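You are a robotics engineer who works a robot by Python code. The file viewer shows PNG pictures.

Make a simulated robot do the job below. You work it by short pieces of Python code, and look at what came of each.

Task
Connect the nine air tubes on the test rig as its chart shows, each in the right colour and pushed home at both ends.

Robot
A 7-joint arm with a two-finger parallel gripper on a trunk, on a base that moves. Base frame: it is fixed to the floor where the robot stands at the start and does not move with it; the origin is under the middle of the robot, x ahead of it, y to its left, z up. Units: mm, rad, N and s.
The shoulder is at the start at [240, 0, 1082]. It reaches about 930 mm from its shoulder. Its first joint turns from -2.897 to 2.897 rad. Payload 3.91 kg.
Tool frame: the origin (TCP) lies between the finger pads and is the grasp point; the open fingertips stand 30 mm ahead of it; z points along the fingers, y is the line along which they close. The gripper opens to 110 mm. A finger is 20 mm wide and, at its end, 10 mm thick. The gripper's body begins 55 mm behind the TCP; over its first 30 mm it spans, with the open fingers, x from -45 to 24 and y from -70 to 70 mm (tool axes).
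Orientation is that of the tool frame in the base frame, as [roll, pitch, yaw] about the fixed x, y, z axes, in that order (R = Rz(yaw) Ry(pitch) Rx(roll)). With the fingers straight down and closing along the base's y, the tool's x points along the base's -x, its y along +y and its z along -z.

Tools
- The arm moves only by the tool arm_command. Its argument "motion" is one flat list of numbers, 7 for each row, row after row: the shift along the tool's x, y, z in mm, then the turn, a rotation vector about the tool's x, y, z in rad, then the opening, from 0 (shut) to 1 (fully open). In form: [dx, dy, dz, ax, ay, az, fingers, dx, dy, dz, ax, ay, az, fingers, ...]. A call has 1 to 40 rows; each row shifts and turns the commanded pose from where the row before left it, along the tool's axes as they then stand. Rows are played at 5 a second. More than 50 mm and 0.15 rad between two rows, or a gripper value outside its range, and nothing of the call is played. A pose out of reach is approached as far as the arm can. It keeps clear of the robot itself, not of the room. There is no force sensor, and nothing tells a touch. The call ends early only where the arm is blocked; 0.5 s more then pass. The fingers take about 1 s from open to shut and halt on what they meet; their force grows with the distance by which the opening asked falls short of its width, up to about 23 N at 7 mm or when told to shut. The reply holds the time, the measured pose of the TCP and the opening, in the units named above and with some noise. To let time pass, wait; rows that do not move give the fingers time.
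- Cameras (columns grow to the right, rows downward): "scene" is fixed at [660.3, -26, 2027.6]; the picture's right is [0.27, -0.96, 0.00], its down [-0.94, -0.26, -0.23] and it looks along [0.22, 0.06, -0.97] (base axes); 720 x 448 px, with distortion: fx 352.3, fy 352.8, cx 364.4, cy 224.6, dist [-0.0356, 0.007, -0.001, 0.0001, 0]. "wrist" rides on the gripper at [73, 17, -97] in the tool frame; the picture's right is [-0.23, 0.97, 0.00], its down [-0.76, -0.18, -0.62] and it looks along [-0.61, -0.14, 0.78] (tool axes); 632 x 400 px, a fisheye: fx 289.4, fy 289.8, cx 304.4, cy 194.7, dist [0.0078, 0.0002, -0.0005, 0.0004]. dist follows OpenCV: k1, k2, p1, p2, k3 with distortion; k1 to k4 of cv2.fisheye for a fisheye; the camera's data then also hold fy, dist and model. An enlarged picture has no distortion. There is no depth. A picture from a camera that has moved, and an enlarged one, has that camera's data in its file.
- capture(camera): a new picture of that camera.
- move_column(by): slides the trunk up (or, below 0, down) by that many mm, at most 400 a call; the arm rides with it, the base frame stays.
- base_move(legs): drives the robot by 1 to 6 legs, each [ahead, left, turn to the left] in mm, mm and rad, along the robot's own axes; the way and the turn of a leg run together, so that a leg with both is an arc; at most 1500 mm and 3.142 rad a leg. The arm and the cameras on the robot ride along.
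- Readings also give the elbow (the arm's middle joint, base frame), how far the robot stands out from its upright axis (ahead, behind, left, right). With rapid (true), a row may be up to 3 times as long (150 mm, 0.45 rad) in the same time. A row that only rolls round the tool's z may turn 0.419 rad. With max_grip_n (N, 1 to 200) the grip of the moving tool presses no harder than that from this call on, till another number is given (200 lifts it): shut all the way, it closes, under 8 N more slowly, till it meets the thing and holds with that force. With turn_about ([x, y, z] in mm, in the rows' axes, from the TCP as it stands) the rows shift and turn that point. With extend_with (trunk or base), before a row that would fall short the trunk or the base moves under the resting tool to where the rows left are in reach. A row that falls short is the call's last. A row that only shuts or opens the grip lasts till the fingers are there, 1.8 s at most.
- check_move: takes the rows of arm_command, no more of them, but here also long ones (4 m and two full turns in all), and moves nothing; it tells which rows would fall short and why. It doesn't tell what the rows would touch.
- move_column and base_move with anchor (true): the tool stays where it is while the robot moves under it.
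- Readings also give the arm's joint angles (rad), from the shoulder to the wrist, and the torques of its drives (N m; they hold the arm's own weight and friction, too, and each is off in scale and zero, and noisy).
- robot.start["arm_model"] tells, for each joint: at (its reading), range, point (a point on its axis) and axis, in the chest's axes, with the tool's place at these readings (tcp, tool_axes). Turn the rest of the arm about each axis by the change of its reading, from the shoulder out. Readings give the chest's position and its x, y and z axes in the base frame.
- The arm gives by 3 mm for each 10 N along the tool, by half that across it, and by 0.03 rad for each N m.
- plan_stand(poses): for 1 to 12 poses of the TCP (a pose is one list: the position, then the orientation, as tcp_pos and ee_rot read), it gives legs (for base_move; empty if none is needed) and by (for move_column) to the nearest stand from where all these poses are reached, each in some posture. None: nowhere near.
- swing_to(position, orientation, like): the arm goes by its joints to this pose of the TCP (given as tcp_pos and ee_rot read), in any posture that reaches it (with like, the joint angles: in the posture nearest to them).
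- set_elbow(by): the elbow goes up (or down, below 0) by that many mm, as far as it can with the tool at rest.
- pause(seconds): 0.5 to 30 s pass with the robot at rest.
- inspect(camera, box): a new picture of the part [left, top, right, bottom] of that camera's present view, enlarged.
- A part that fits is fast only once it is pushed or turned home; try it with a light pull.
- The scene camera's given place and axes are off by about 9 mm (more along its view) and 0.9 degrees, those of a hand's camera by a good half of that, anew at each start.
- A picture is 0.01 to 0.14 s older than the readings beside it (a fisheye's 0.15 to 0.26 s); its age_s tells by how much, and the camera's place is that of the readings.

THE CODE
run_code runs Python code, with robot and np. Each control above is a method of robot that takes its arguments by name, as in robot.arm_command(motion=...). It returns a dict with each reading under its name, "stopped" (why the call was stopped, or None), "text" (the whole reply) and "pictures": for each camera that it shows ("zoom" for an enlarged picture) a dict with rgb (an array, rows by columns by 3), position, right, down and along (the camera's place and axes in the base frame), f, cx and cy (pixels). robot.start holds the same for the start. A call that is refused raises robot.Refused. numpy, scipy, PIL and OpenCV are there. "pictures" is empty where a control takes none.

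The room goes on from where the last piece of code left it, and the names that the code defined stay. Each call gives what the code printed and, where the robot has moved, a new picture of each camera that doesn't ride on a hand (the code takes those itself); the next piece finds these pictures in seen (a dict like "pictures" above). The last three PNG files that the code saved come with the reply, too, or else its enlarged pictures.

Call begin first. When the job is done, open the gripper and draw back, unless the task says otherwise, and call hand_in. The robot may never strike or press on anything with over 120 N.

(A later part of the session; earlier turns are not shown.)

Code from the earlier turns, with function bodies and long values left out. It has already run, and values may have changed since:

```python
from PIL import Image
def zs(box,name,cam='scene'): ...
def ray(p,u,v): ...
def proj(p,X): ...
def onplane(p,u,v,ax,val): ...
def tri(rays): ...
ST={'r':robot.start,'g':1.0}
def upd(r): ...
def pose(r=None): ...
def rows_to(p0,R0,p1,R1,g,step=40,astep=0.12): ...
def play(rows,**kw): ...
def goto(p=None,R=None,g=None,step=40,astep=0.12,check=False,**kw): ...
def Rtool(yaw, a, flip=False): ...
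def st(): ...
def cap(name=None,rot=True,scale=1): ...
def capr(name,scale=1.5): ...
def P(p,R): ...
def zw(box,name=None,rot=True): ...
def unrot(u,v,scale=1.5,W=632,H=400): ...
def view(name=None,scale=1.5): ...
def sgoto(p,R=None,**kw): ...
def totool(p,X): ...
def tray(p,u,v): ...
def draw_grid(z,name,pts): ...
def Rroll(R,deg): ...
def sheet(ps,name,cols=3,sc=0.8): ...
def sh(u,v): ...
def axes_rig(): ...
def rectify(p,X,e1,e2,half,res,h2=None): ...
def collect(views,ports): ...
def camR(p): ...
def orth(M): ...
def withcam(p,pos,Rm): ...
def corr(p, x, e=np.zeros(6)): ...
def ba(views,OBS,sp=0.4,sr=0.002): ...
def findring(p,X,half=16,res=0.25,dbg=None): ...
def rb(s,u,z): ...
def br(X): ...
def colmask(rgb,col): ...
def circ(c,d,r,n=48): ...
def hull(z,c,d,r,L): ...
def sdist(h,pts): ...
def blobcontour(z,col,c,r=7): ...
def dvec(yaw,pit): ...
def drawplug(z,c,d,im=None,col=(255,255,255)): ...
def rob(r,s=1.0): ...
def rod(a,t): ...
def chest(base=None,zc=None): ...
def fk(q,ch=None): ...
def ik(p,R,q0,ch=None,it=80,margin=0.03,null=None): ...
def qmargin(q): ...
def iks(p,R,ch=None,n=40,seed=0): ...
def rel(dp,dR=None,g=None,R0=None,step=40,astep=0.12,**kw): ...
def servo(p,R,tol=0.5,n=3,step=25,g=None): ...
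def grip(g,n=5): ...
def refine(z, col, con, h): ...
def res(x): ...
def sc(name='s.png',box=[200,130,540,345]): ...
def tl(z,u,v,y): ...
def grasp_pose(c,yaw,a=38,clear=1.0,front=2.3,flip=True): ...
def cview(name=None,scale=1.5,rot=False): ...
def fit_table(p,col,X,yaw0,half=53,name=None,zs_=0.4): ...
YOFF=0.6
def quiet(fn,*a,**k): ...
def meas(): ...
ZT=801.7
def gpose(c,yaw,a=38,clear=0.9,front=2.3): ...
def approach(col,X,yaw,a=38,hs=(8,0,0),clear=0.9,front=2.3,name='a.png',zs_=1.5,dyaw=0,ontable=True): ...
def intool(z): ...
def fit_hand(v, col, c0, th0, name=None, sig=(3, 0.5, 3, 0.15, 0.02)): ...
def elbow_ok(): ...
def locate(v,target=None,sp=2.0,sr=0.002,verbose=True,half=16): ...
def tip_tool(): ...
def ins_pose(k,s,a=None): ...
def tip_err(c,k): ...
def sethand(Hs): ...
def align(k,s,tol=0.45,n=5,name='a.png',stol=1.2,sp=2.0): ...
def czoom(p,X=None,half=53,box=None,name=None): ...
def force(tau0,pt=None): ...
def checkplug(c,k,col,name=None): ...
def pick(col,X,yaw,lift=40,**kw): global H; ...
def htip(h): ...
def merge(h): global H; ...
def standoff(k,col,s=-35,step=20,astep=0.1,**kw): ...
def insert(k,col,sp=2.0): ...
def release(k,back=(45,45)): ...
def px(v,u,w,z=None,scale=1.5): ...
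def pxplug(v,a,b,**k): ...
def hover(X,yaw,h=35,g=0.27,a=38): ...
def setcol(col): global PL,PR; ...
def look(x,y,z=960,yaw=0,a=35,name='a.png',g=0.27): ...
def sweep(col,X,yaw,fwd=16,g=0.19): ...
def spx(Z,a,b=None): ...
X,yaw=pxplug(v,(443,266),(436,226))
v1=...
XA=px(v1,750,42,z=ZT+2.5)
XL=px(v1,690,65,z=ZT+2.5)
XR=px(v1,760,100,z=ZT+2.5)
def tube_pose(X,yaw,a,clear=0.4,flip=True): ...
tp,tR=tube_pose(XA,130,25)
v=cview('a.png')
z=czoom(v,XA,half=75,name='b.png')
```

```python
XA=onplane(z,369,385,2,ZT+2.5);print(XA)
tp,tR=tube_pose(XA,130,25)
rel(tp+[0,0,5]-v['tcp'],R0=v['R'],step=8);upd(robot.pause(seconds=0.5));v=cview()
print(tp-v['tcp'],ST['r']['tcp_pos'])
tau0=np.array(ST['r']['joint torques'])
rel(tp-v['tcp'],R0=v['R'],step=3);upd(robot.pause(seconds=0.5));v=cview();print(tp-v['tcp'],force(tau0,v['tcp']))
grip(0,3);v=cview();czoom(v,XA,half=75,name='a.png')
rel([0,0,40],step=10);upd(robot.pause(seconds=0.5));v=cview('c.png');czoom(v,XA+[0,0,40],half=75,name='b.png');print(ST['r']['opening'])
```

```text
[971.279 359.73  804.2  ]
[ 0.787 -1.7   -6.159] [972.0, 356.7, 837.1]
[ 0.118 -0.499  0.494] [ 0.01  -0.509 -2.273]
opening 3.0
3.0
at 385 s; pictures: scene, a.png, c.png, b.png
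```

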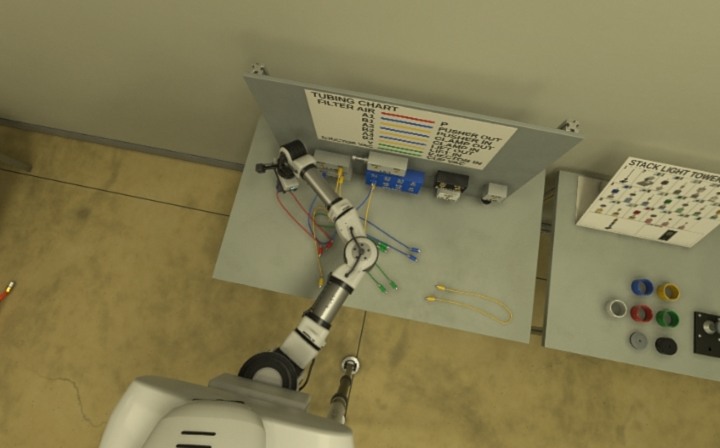

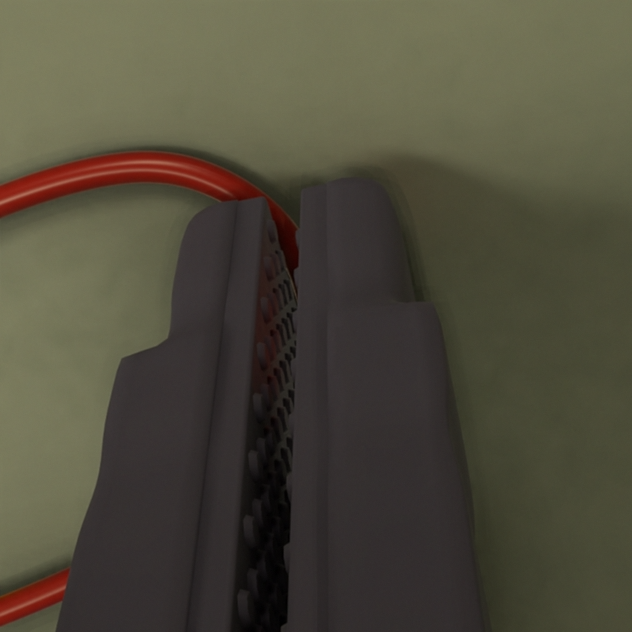

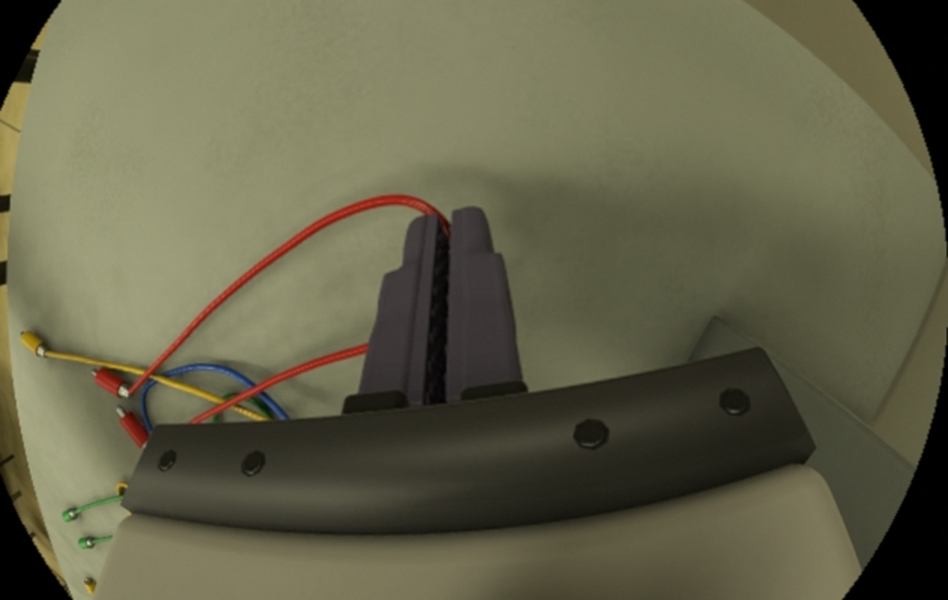

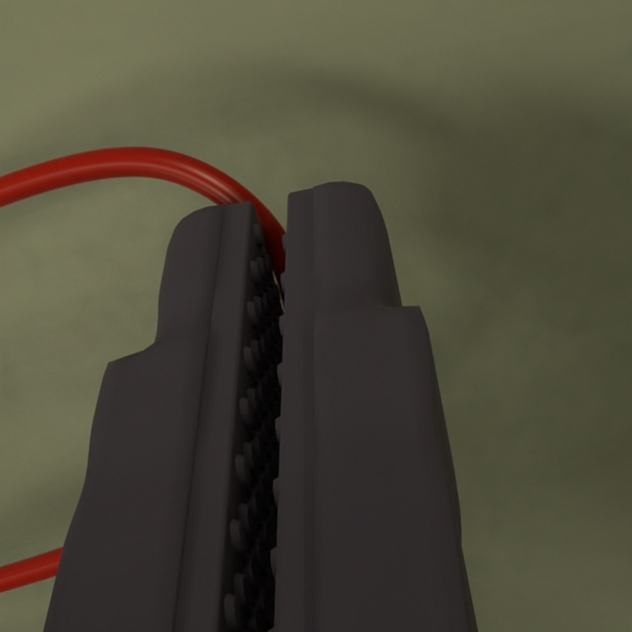

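```python
sgoto([940,320,980],Rtool(120,30,True),step=15,astep=0.08)
sgoto([880,260,1080],Rtool(110,40,True),step=15,astep=0.08)
sgoto([840,210,1190],Rtool(100,50,True),step=15,astep=0.08);upd(robot.pause(seconds=1));st()
v=cview('a.png');sc('b.png')
```

```text
t 392.8 tcp [842.5, 210.4, 1190.8] rot [3.136, -0.87, 1.75] open 3.0 q [1.112, 1.628, -1.018, 1.894, -0.719, 1.421, -0.71] elbow [654.2, -171.4, 1143.4] base [210.5, 110.2, 0.066] trunk [-616.0, 66.0]
at 393 s; pictures: scene, a.png, b.png
```

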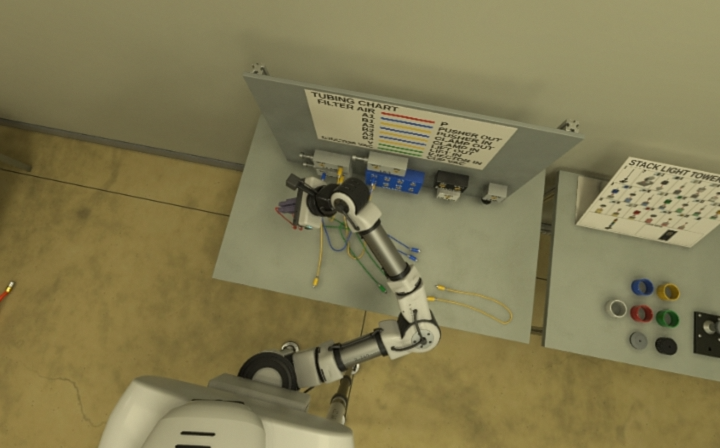

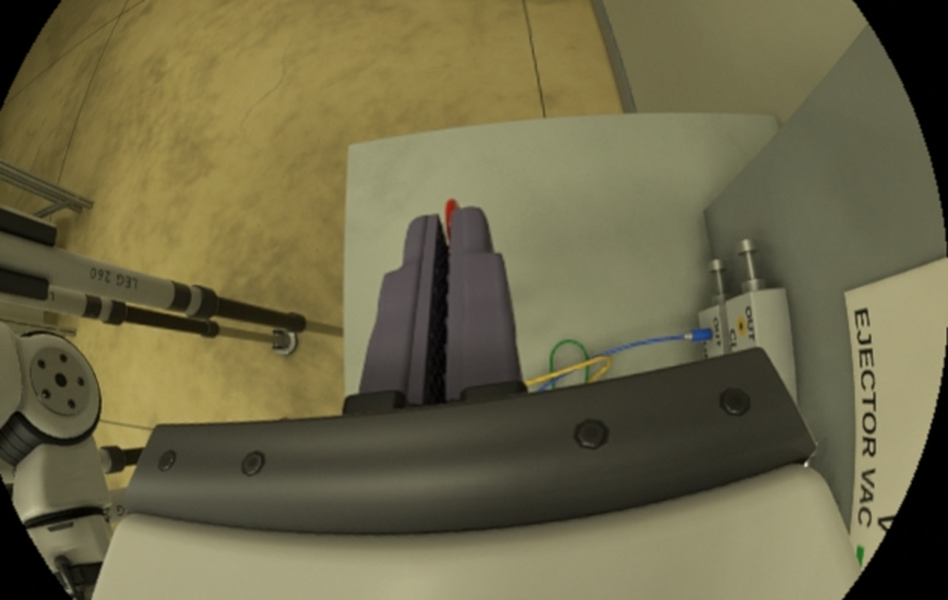

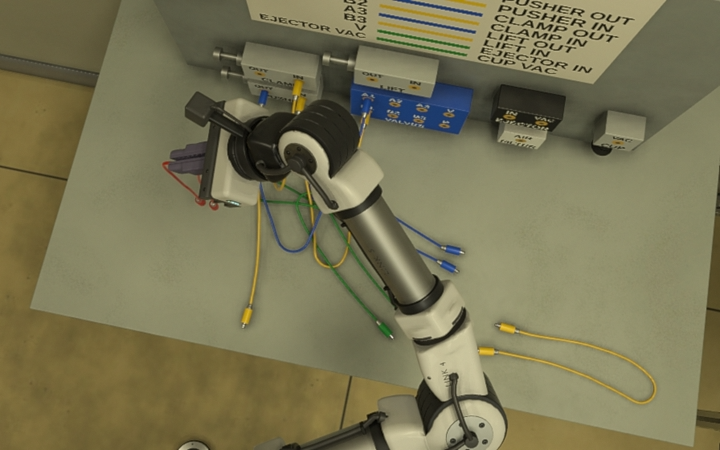

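```python
sgoto([830,-100,1210],Rtool(30,50,True),step=20,astep=0.08)
sgoto([975,-290,1170],Rtool(-35,45,True),step=15,astep=0.08);upd(robot.pause(seconds=1.5));st()
sgoto([970,-300,1115],Rtool(-35,45,True),step=10,astep=0.08)
sgoto([920,-370,1020],Rtool(-35,35,True),step=12,astep=0.08)
sgoto([870,-450,900],Rtool(-35,25,True),step=12,astep=0.08);upd(robot.pause(seconds=1));st()
v=cview('a.png');sc('b.png')
```

```text
t 405.6 tcp [973.8, -289.6, 1173.3] rot [-3.134, -0.785, -0.613] open 3.0 q [1.571, 1.916, -1.354, 1.534, -1.738, 1.185, 0.757] elbow [506.2, -210.8, 1230.2] base [210.5, 110.2, 0.066] trunk [-616.0, 66.0]
t 414.3 tcp [870.8, -452.0, 900.3] rot [-3.138, -0.444, -0.609] open 2.8 q [1.656, 1.567, -1.609, 1.22, -1.672, 1.103, 0.264] elbow [473.9, -234.3, 1100.0] base [210.5, 110.2, 0.066] trunk [-616.0, 66.0]
at 414 s; pictures: scene, a.png, b.png
```

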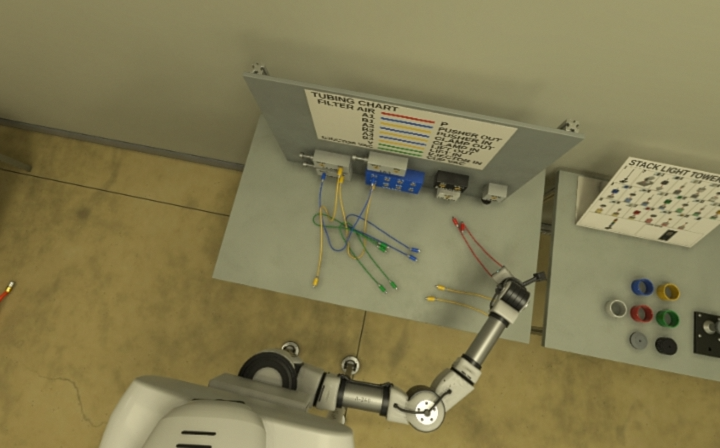

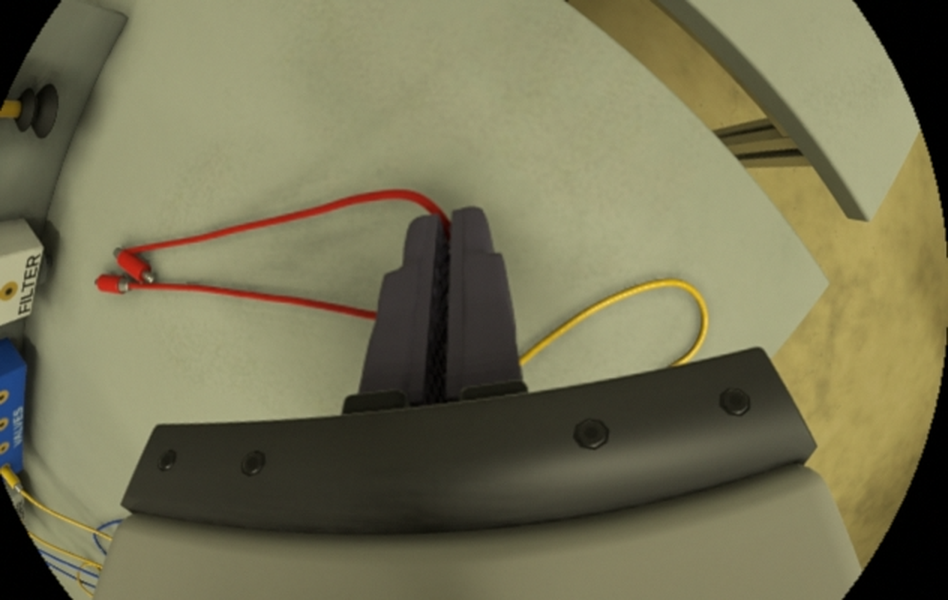

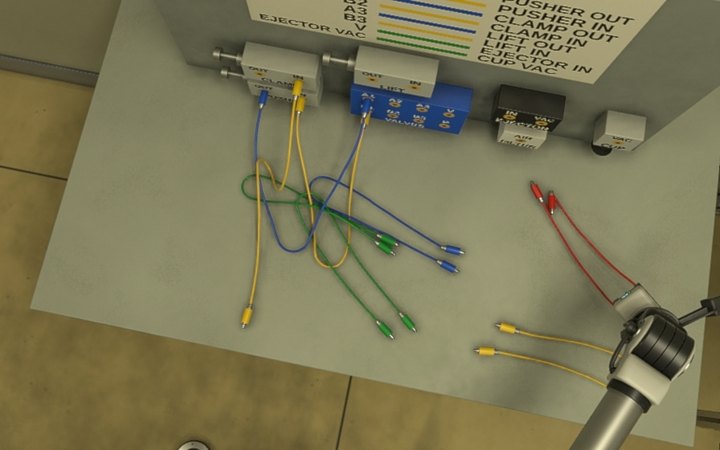

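```python
sgoto([850,-495,860],Rtool(-35,25,True),step=8,astep=0.08)
v=cview();rel([-5,-10,835-v['tcp'][2]],R0=v['R'],step=8)
grip(0.2,3);rel([0,0,90],step=20);upd(robot.pause(seconds=0.5))
v=cview('a.png');Z=sc('b.png')
```

```text
opening 21.9
at 421 s; pictures: scene, a.png, b.png
```

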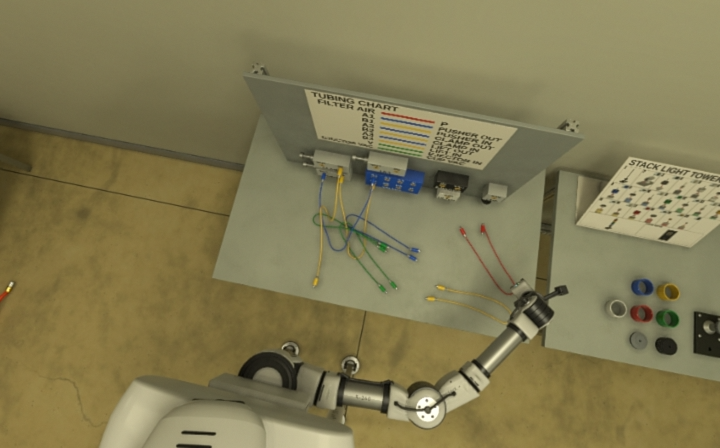

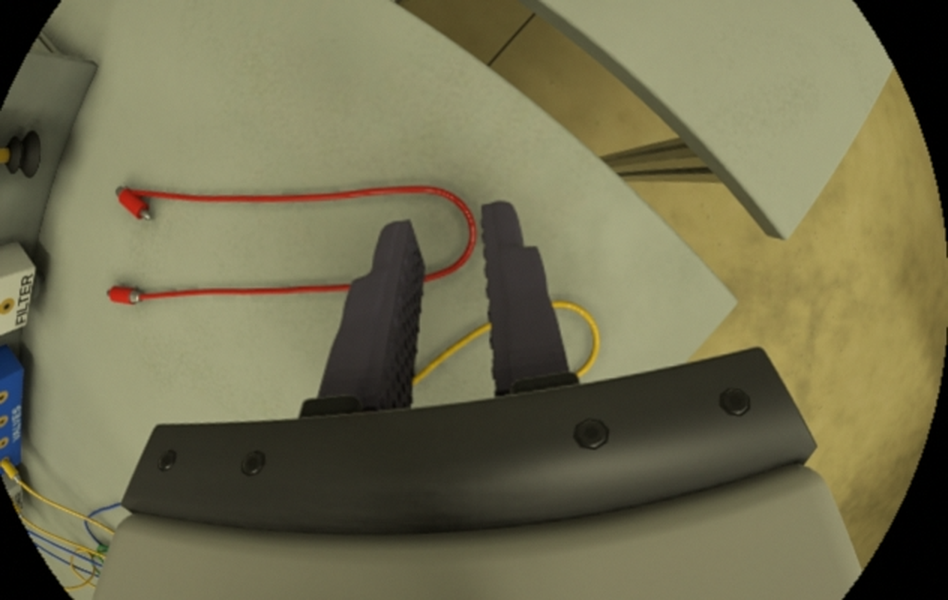

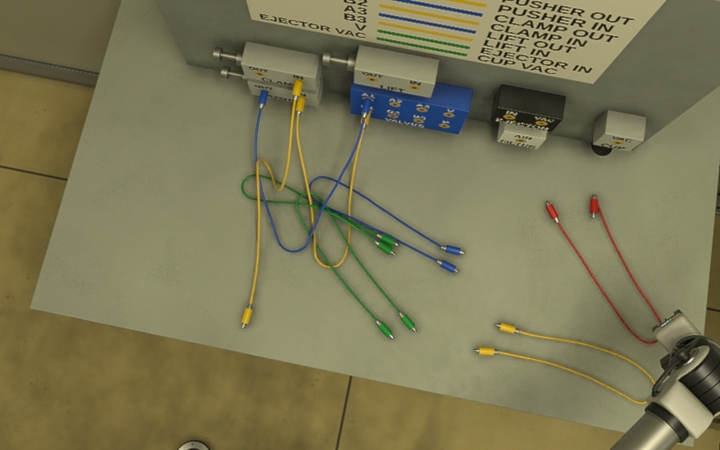

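```python
X,yaw=spx(Z,(247,315),(244,328));yaw%=360;print(X,yaw)
sgoto([850,-200,1030],Rtool(30,30,True))
sgoto([800,150,1020],Rtool(120,30,True))
hover(X,yaw,h=60);v=cview('a.png')
```

```text
[699.948 154.253 808.2  ] 184.0503925513643
t 429.3 tcp [716.4, 155.0, 892.8] rot [3.138, -0.657, -3.069] open 29.9 q [1.044, 1.562, -1.707, 2.171, -1.059, 1.747, -1.997] elbow [680.1, -153.6, 1100.0] base [210.5, 110.2, 0.066] trunk [-616.0, 66.0]
at 429 s; pictures: scene, a.png
```

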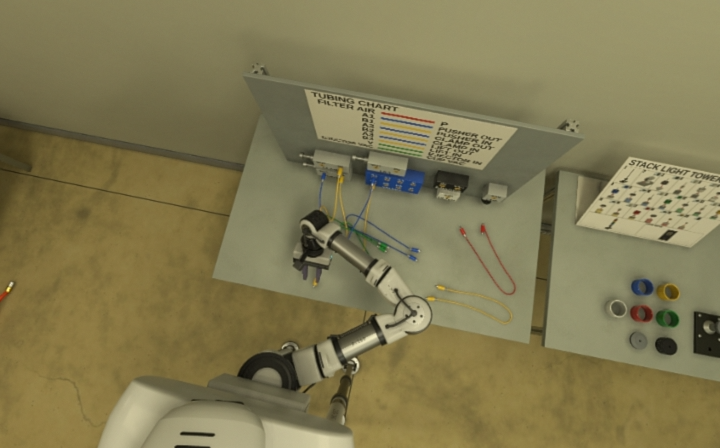

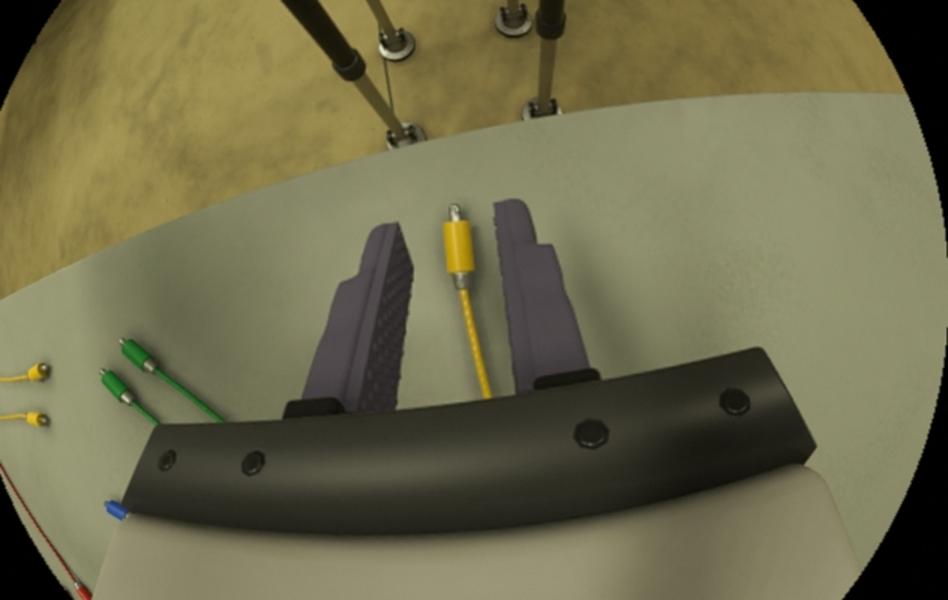

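```python
X,yaw=pxplug(v,(459,246),(454,206));yaw%=360;print(X,yaw)
if pick('y',X,yaw,lift=70,hs=(15,0,0)):
    sgoto([760,90,970],Rtool(135,38,True),step=20,astep=0.1)
    sgoto([840,0,990],Rtool(60,38,True),step=20,astep=0.1)
    sgoto([930,-10,950],Rtool(5,38,True),step=20,astep=0.1);st()
    c=standoff('B2','y',s=-45);sc('c.png')
```

```text
[696.878 149.228 808.2  ] 181.29770233568203
plug [697.798 149.281 808.728] yaw 180.0 pitch 0.4 med 0.25 n 403/429
plug [696.478 148.684 808.404] yaw 180.1 pitch 0.6 med 0.23 n 262/515
plug [698.408 148.269 807.955] yaw 180.7 pitch 1.1 med 0.27 n 188/438
plug [697.251 148.235 808.243] yaw 180.8 pitch 0.3 med 0.24 n 221/438
left [-0.414 -0.364 -1.014] ang 0.010
pre [-1.829  0.002 30.519] th 52.4 tip [14.627 -0.175 43.199]
opening 11.4
in hand [-2.002  0.596 30.417] th 54.4 side -0.6 med 0.22 n 48/335 tip [14.892  0.361 42.506]
H tip [14.718  0.489 42.97 ] th 53.1
t 445.2 tcp [930.1, -9.9, 950.4] rot [3.139, -0.66, 0.091] open 11.3 q [1.539, 1.885, -1.702, 2.218, -1.909, 0.784, 0.883] elbow [514.2, -213.8, 1206.4] base [210.5, 110.2, 0.066] trunk [-617.0, 65.0]
t 447.3 tcp [996.9, 4.1, 882.2] rot [3.137, -0.647, 0.085] open 11.3 q [1.316, 1.737, -1.836, 1.997, -2.053, 0.785, 0.915] elbow [592.3, -203.9, 1155.2] base [210.5, 110.2, 0.066] trunk [-617.0, 65.0]
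in hand [-1.657  0.364 29.961] th 52.5 side -0.2 med 0.26 n 323/687 tip [14.814  0.299 42.621]
H tip [14.743  0.442 42.883] th 52.9
rings [('B2', 0.06, 9.08), ('B3', 0.04, 9.07), ('P', 0.02, 9.08)] shift [1.143 1.034 0.406] [ 0.132 -0.197 -0.097]
(array([-44.511,   0.883,   1.187]), array([ 0.153, -0.006]))
at 447 s; pictures: scene, a.png, b.png, c.png
```

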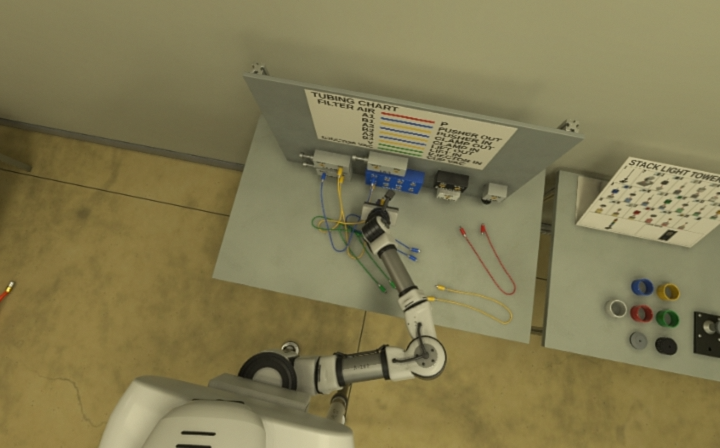

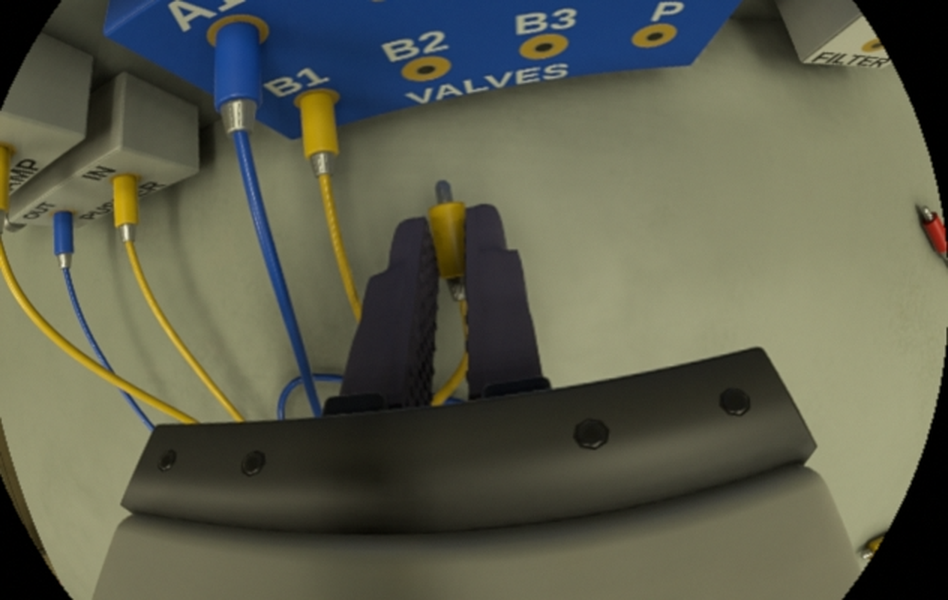

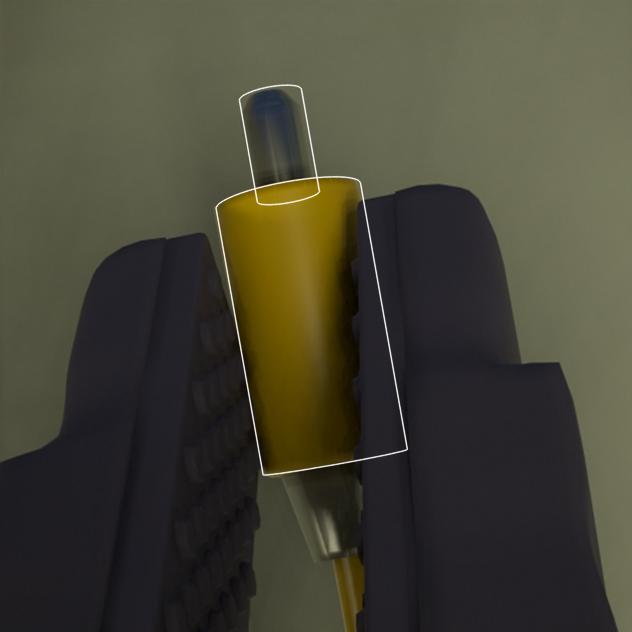

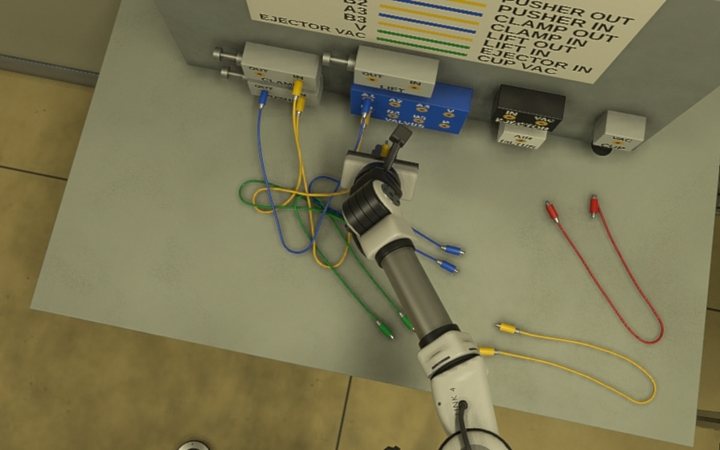

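```python
if insert('B2','y'):
    v=release('B2')
    v=look(880,-130,930,-100,30,name='c.png')
```

```text
tip [-44.512   0.882   1.187] ang [ 0.153 -0.006]
tip [-15.09   -0.141  -0.707] ang [0.144 0.085]
tip [-15.091  -0.141  -0.706] ang [0.144 0.084]
tip [-4.123  0.408  0.621] ang [0.15  0.066]
tip [-3.591 -0.167  0.184] ang [0.121 0.081]
cmd 5.5 tip [ 2.963 -0.503  0.339] (joints [ 2.537 -0.502 -0.02 ] ) F [ 6.527 -1.589 -0.642]
cmd 11.0 tip [ 5.002 -0.48   0.365] (joints [ 5.319 -0.651  0.975] ) F [12.87  -2.108 -2.097]
cmd 15.0 tip [ 8.902 -0.437  0.25 ] (joints [ 9.367 -1.38   1.369] ) F [13.721 -1.846 -2.254]
cmd 6.1 tip [ 8.89  -0.401  0.329] (joints [ 8.079 -1.432  0.029] ) F [-7.12  -0.795 -1.244]
HELD
opening 24.7
t 466.1 tcp [881.3, -131.9, 929.5] rot [-3.137, -0.519, -1.745] open 29.3 q [1.319, 1.861, -1.77, 1.908, -1.726, 1.662, 2.37] elbow [587.8, -197.0, 1200.1] base [210.5, 110.2, 0.066] trunk [-617.0, 65.0]
at 466 s; pictures: scene, a.png, b.png, c.png
```

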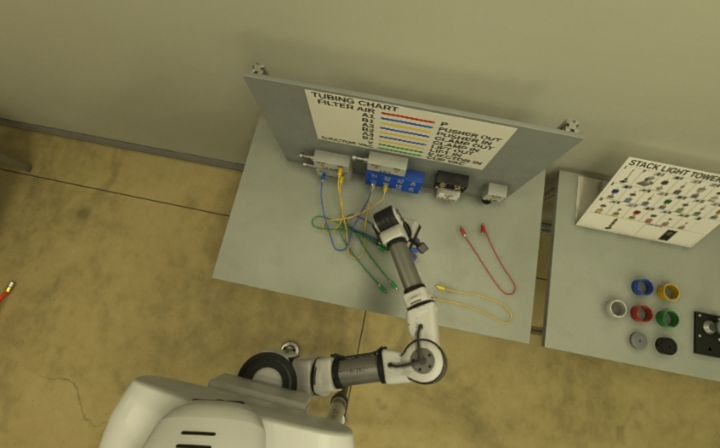

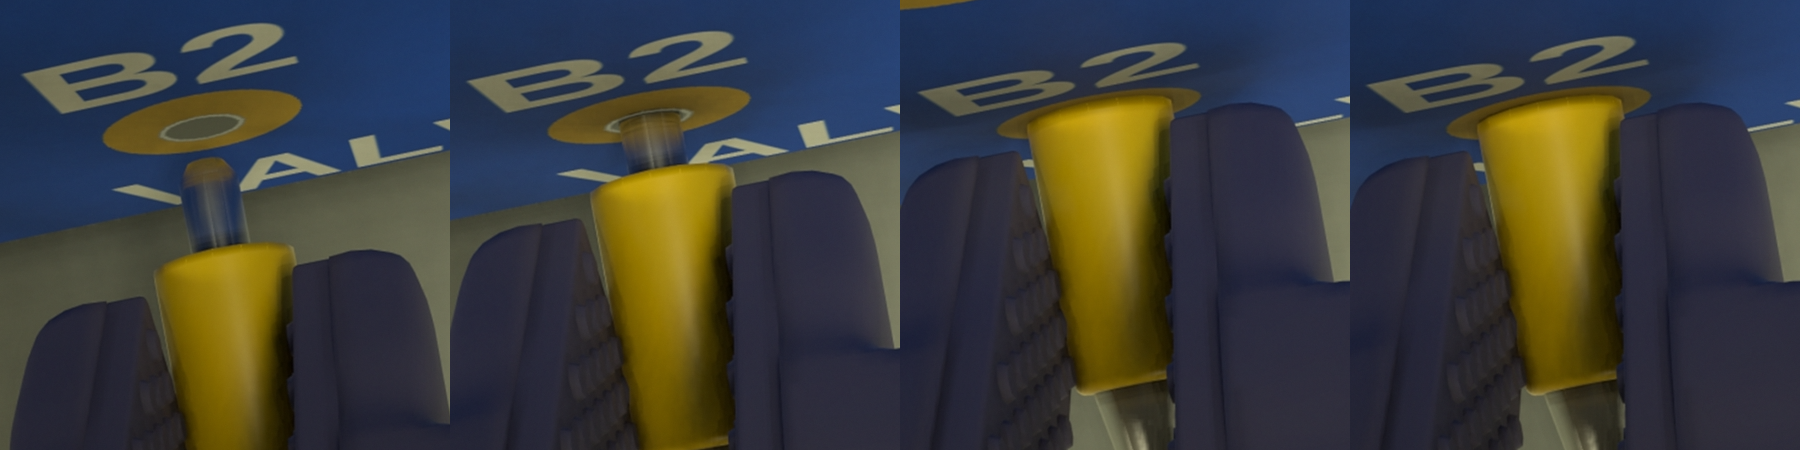

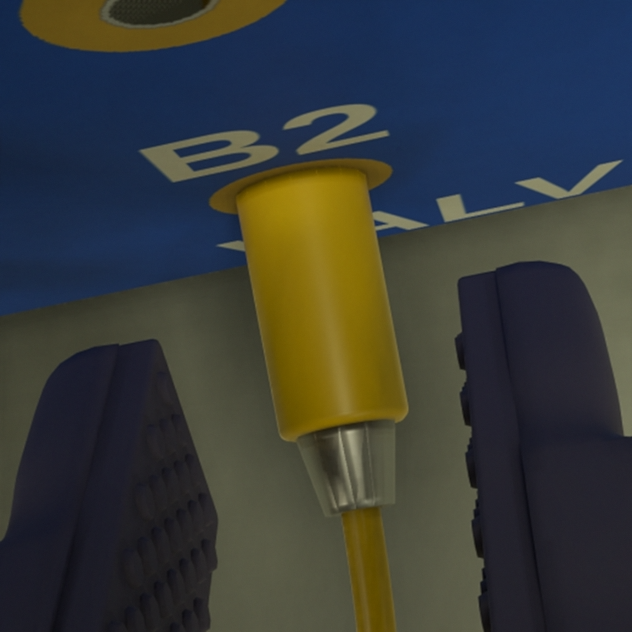

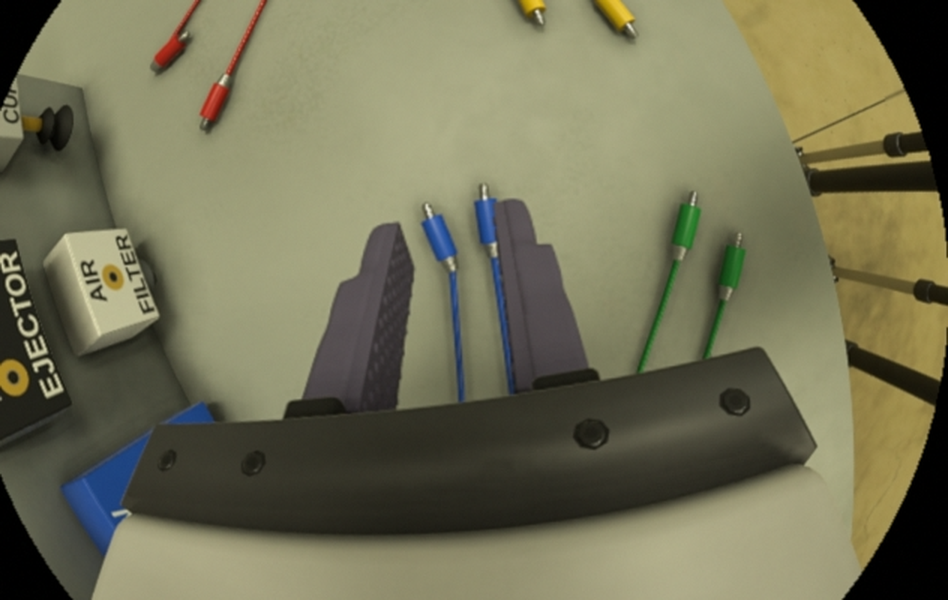

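```python
XB1,yB1=pxplug(v,(439,239),(427,206));XB2,yB2=pxplug(v,(487,219),(484,186));print(XB1,yB1,XB2,yB2)
sgoto([870,-60,990],Rtool(0,25,True))
v2=look(860,-10,950,85,28,name='a.png')
z2=czoom(v2,[880,70,805],half=100,name='b.png')
```

```text
[ 898.766 -148.88   808.2  ] -90.75984642115876 [ 869.784 -149.861  808.2  ] -105.49998822101477
t 473.0 tcp [859.7, -9.3, 947.8] rot [-3.138, -0.488, 1.478] open 29.3 q [1.545, 1.517, -1.461, 1.943, -1.164, 1.436, -1.025] elbow [515.2, -231.4, 1085.6] base [210.5, 110.2, 0.066] trunk [-617.0, 65.0]
at 473 s; pictures: scene, a.png, b.png
```

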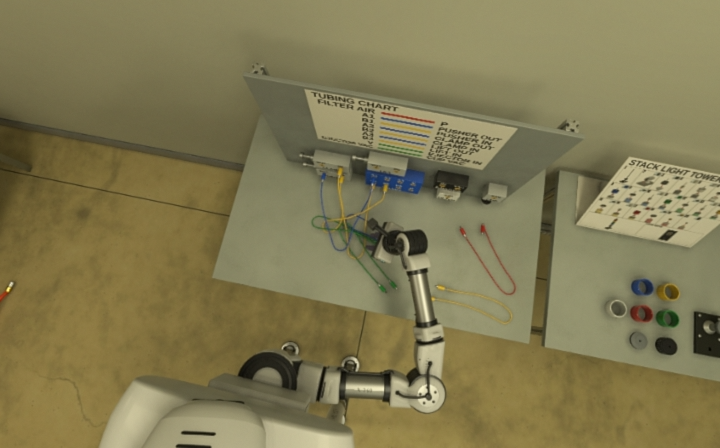

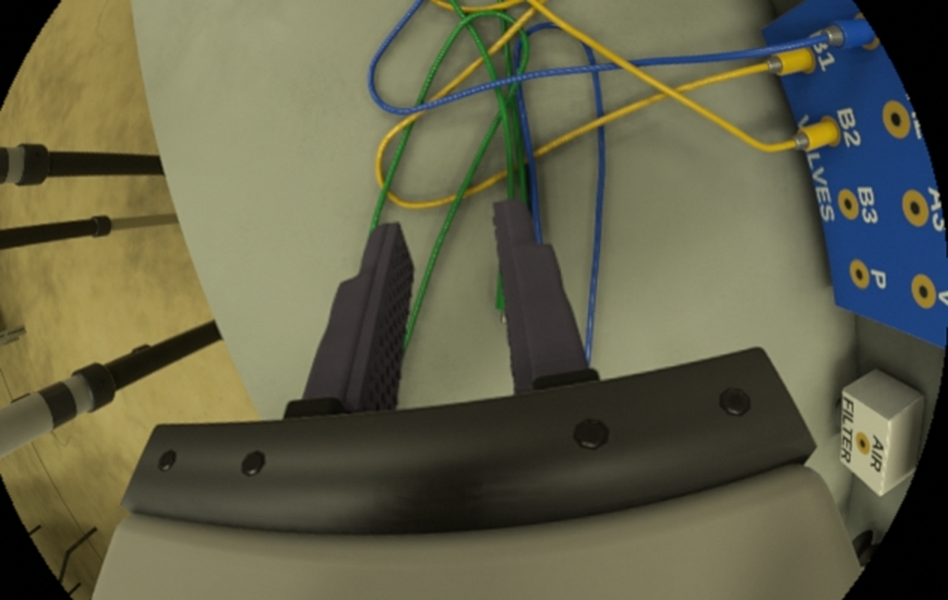

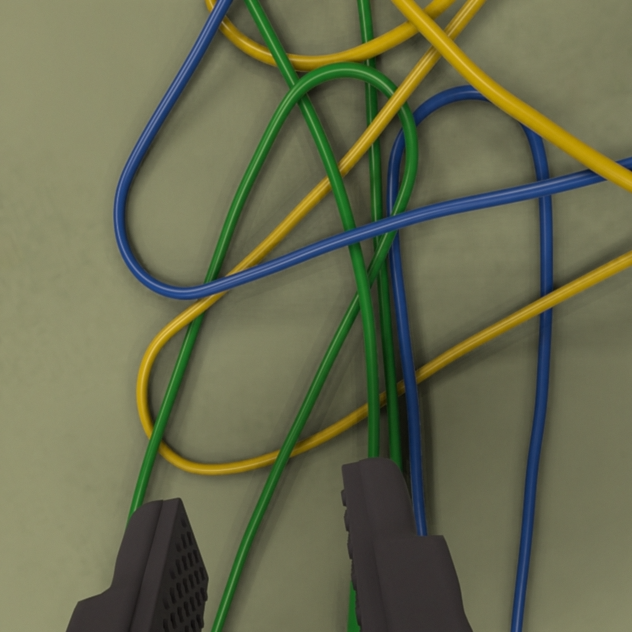

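```python
setcol('b')
sgoto([870,-100,990],Rtool(-10,25,True))
hover(XB2,yB2,h=40,g=0.2)
if pick('b',XB2,yB2,lift=40,hs=(15,0,0)):
    rel([0,-120,30],step=12);upd(robot.pause(seconds=0.5));st();sc('c.png',[290,165,490,320])
```

```text
t 480.6 tcp [876.1, -133.3, 873.1] rot [-3.136, -0.668, -1.848] open 22.3 q [1.23, 1.751, -1.885, 1.869, -1.874, 1.768, 2.532] elbow [619.4, -190.1, 1152.9] base [210.5, 110.2, 0.066] trunk [-617.0, 65.0]
plug [ 869.168 -147.198  808.376] yaw -102.0 pitch -0.8 med 0.15 n 369/599
plug [ 869.804 -147.673  808.028] yaw -101.9 pitch -0.3 med 0.25 n 719/742
plug [ 869.366 -149.024  807.503] yaw -101.9 pitch -0.0 med 0.15 n 796/817
left [-0.171 -0.012 -0.142] ang 0.003
pre [-1.677  0.759 29.579] th 52.0 tip [14.713  0.714 42.393]
opening 11.3
in hand [-0.939  0.195 28.351] th 52.9 side 0.9 med 0.30 n 183/865 tip [15.642  0.519 40.912]
H tip [15.023  0.542 41.9  ] th 52.3
t 489.5 tcp [871.5, -250.6, 901.4] rot [3.135, -0.666, -1.774] open 11.3 q [1.391, 1.817, -1.887, 1.749, -1.923, 1.613, 2.211] elbow [564.9, -210.3, 1178.4] base [210.5, 110.2, 0.066] trunk [-617.0, 65.0]
at 490 s; pictures: scene, a.png, b.png, c.png
```

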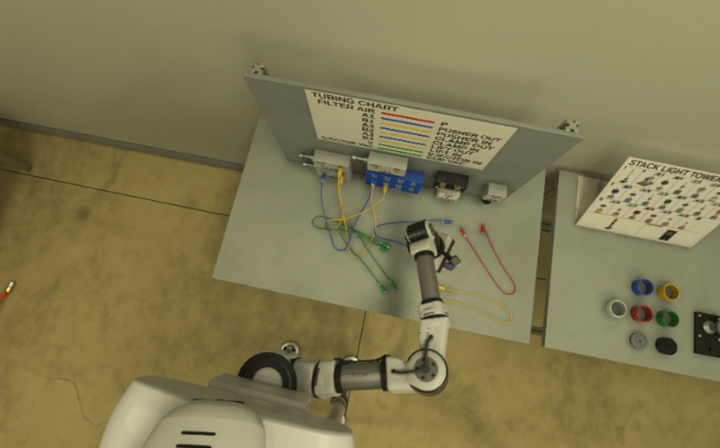

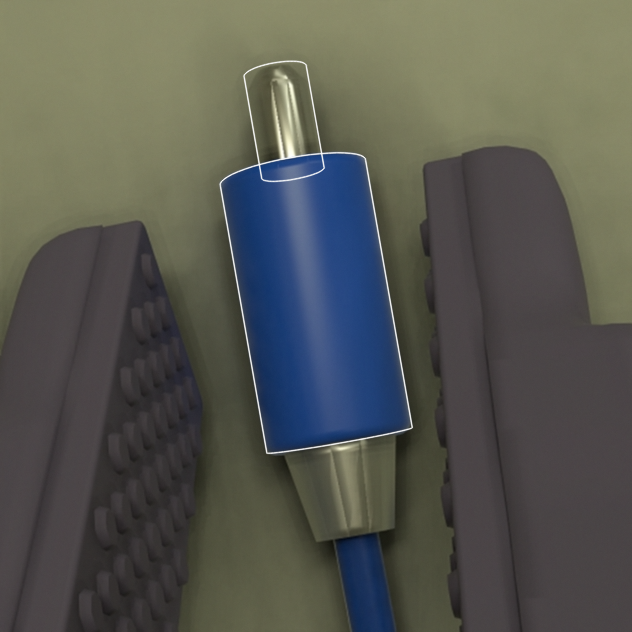

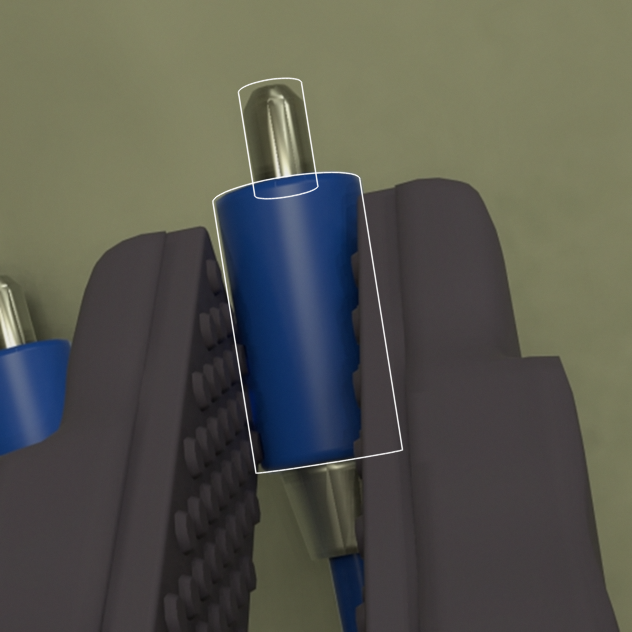

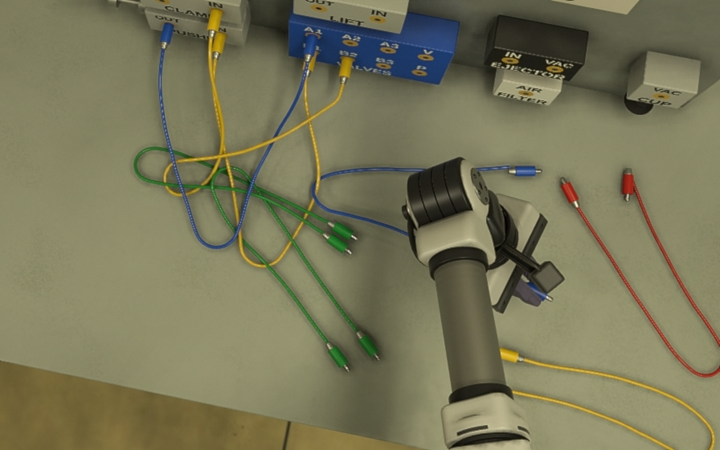

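```python
ims=[]
for q,a in [([865,-320,970],42),([855,-370,1060],48)]:
    sgoto(q,Rtool(-102,a,True),step=10,astep=0.06);upd(robot.pause(seconds=0.5));st()
    ims.append(zs([290,165,490,320],'c.png')['rgb'])
Image.fromarray(np.hstack(ims)).save('c.png')
```

```text
t 494.1 tcp [865.3, -321.3, 968.6] rot [-3.141, -0.726, -1.779] open 11.3 q [1.456, 1.908, -1.847, 1.641, -1.911, 1.587, 2.025] elbow [540.2, -206.1, 1213.6] base [210.5, 110.2, 0.066] trunk [-617.0, 65.0]
t 497.2 tcp [856.2, -369.8, 1060.0] rot [3.135, -0.842, -1.778] open 11.3 q [1.491, 1.979, -1.763, 1.539, -1.96, 1.648, 1.855] elbow [532.8, -201.4, 1239.9] base [210.5, 110.2, 0.066] trunk [-617.0, 65.0]
at 497 s; pictures: scene, c.png
```

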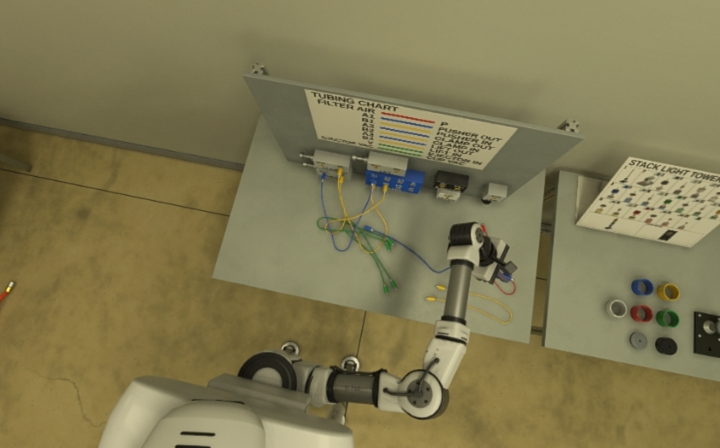

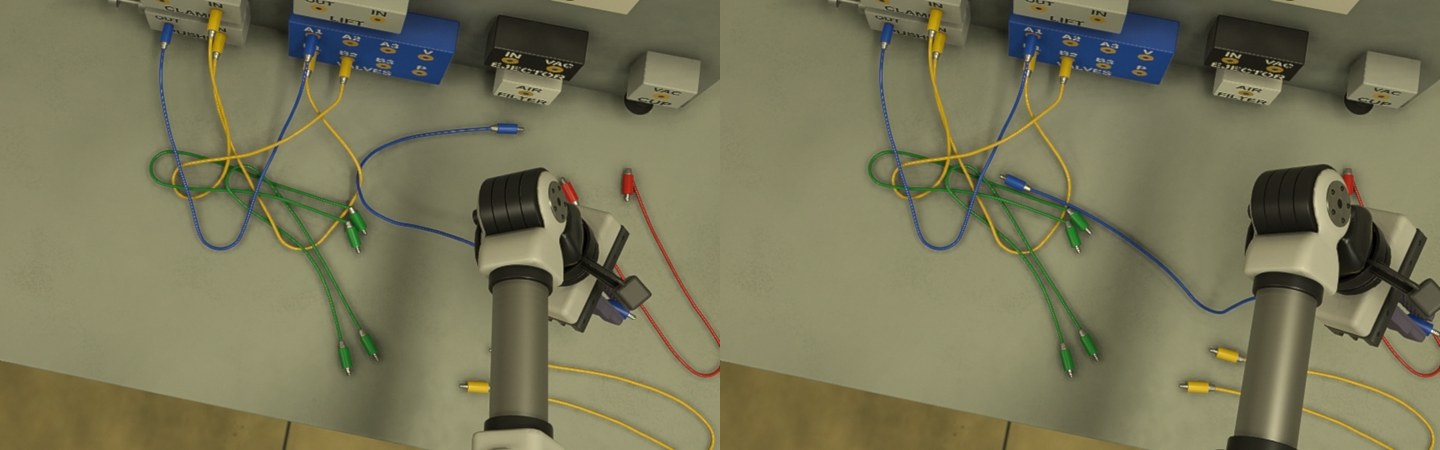

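```python
sgoto([880,-430,1150],Rtool(-70,55,True),step=12,astep=0.06)
sgoto([900,-430,1230],Rtool(-40,60,True),step=12,astep=0.06);upd(robot.pause(seconds=0.5));st()
Z=zs([290,165,490,320],'c.png')
```

```text
t 503.0 tcp [899.1, -430.5, 1230.5] rot [3.139, -1.049, -0.691] open 11.4 q [1.77, 1.848, -1.272, 1.442, -1.857, 0.976, 0.592] elbow [435.4, -218.3, 1208.1] base [210.5, 110.2, 0.066] trunk [-617.0, 65.0]
at 503 s; pictures: scene, c.png
```

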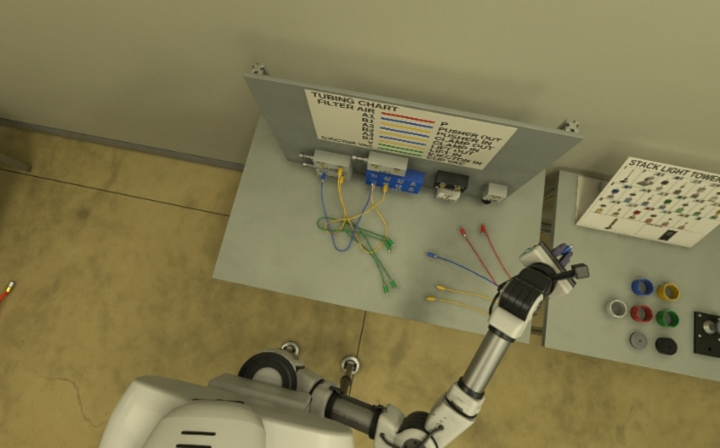

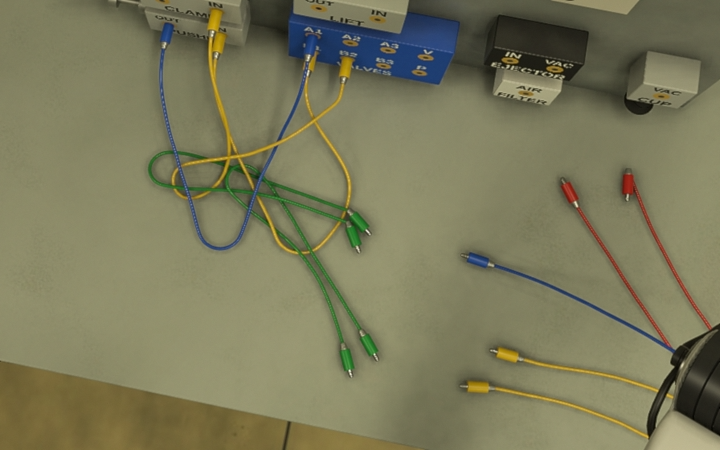

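```python
sgoto([900,-220,1290],Rtool(-10,60,True),step=15,astep=0.08)
sgoto([920,30,1180],Rtool(20,50,True),step=15,astep=0.08)
sgoto([950,190,1030],Rtool(15,40,True),step=15,astep=0.08);st()
c=standoff('CO','b',s=-45);sc('c.png',[290,165,490,320])
```

```text
t 514.2 tcp [948.6, 189.8, 1030.3] rot [-3.137, -0.698, 0.264] open 11.3 q [1.133, 1.874, -1.464, 2.22, -1.866, 1.063, 1.07] elbow [645.1, -161.1, 1210.8] base [210.5, 110.2, 0.066] trunk [-617.0, 65.0]
t 516.2 tcp [981.6, 222.2, 954.3] rot [-3.138, -0.658, 0.083] open 11.3 q [0.899, 1.799, -1.662, 2.112, -2.072, 1.169, 1.365] elbow [710.1, -114.4, 1182.5] base [210.5, 110.2, 0.066] trunk [-617.0, 65.0]
in hand [-1.637  0.421 29.311] th 51.3 side 1.0 med 0.27 n 272/778 tip [14.589  0.785 42.327]
H tip [14.915  0.603 42.007] th 52.0
rings [('CO', 0.0, 9.01)] shift [ 0.695 -0.66  -1.088] [-0.119 -0.012 -0.068]
(array([-44.066,   0.423,  -0.595]), array([-0.39 , -0.317]))
at 518 s; pictures: scene, a.png, b.png, c.png
```

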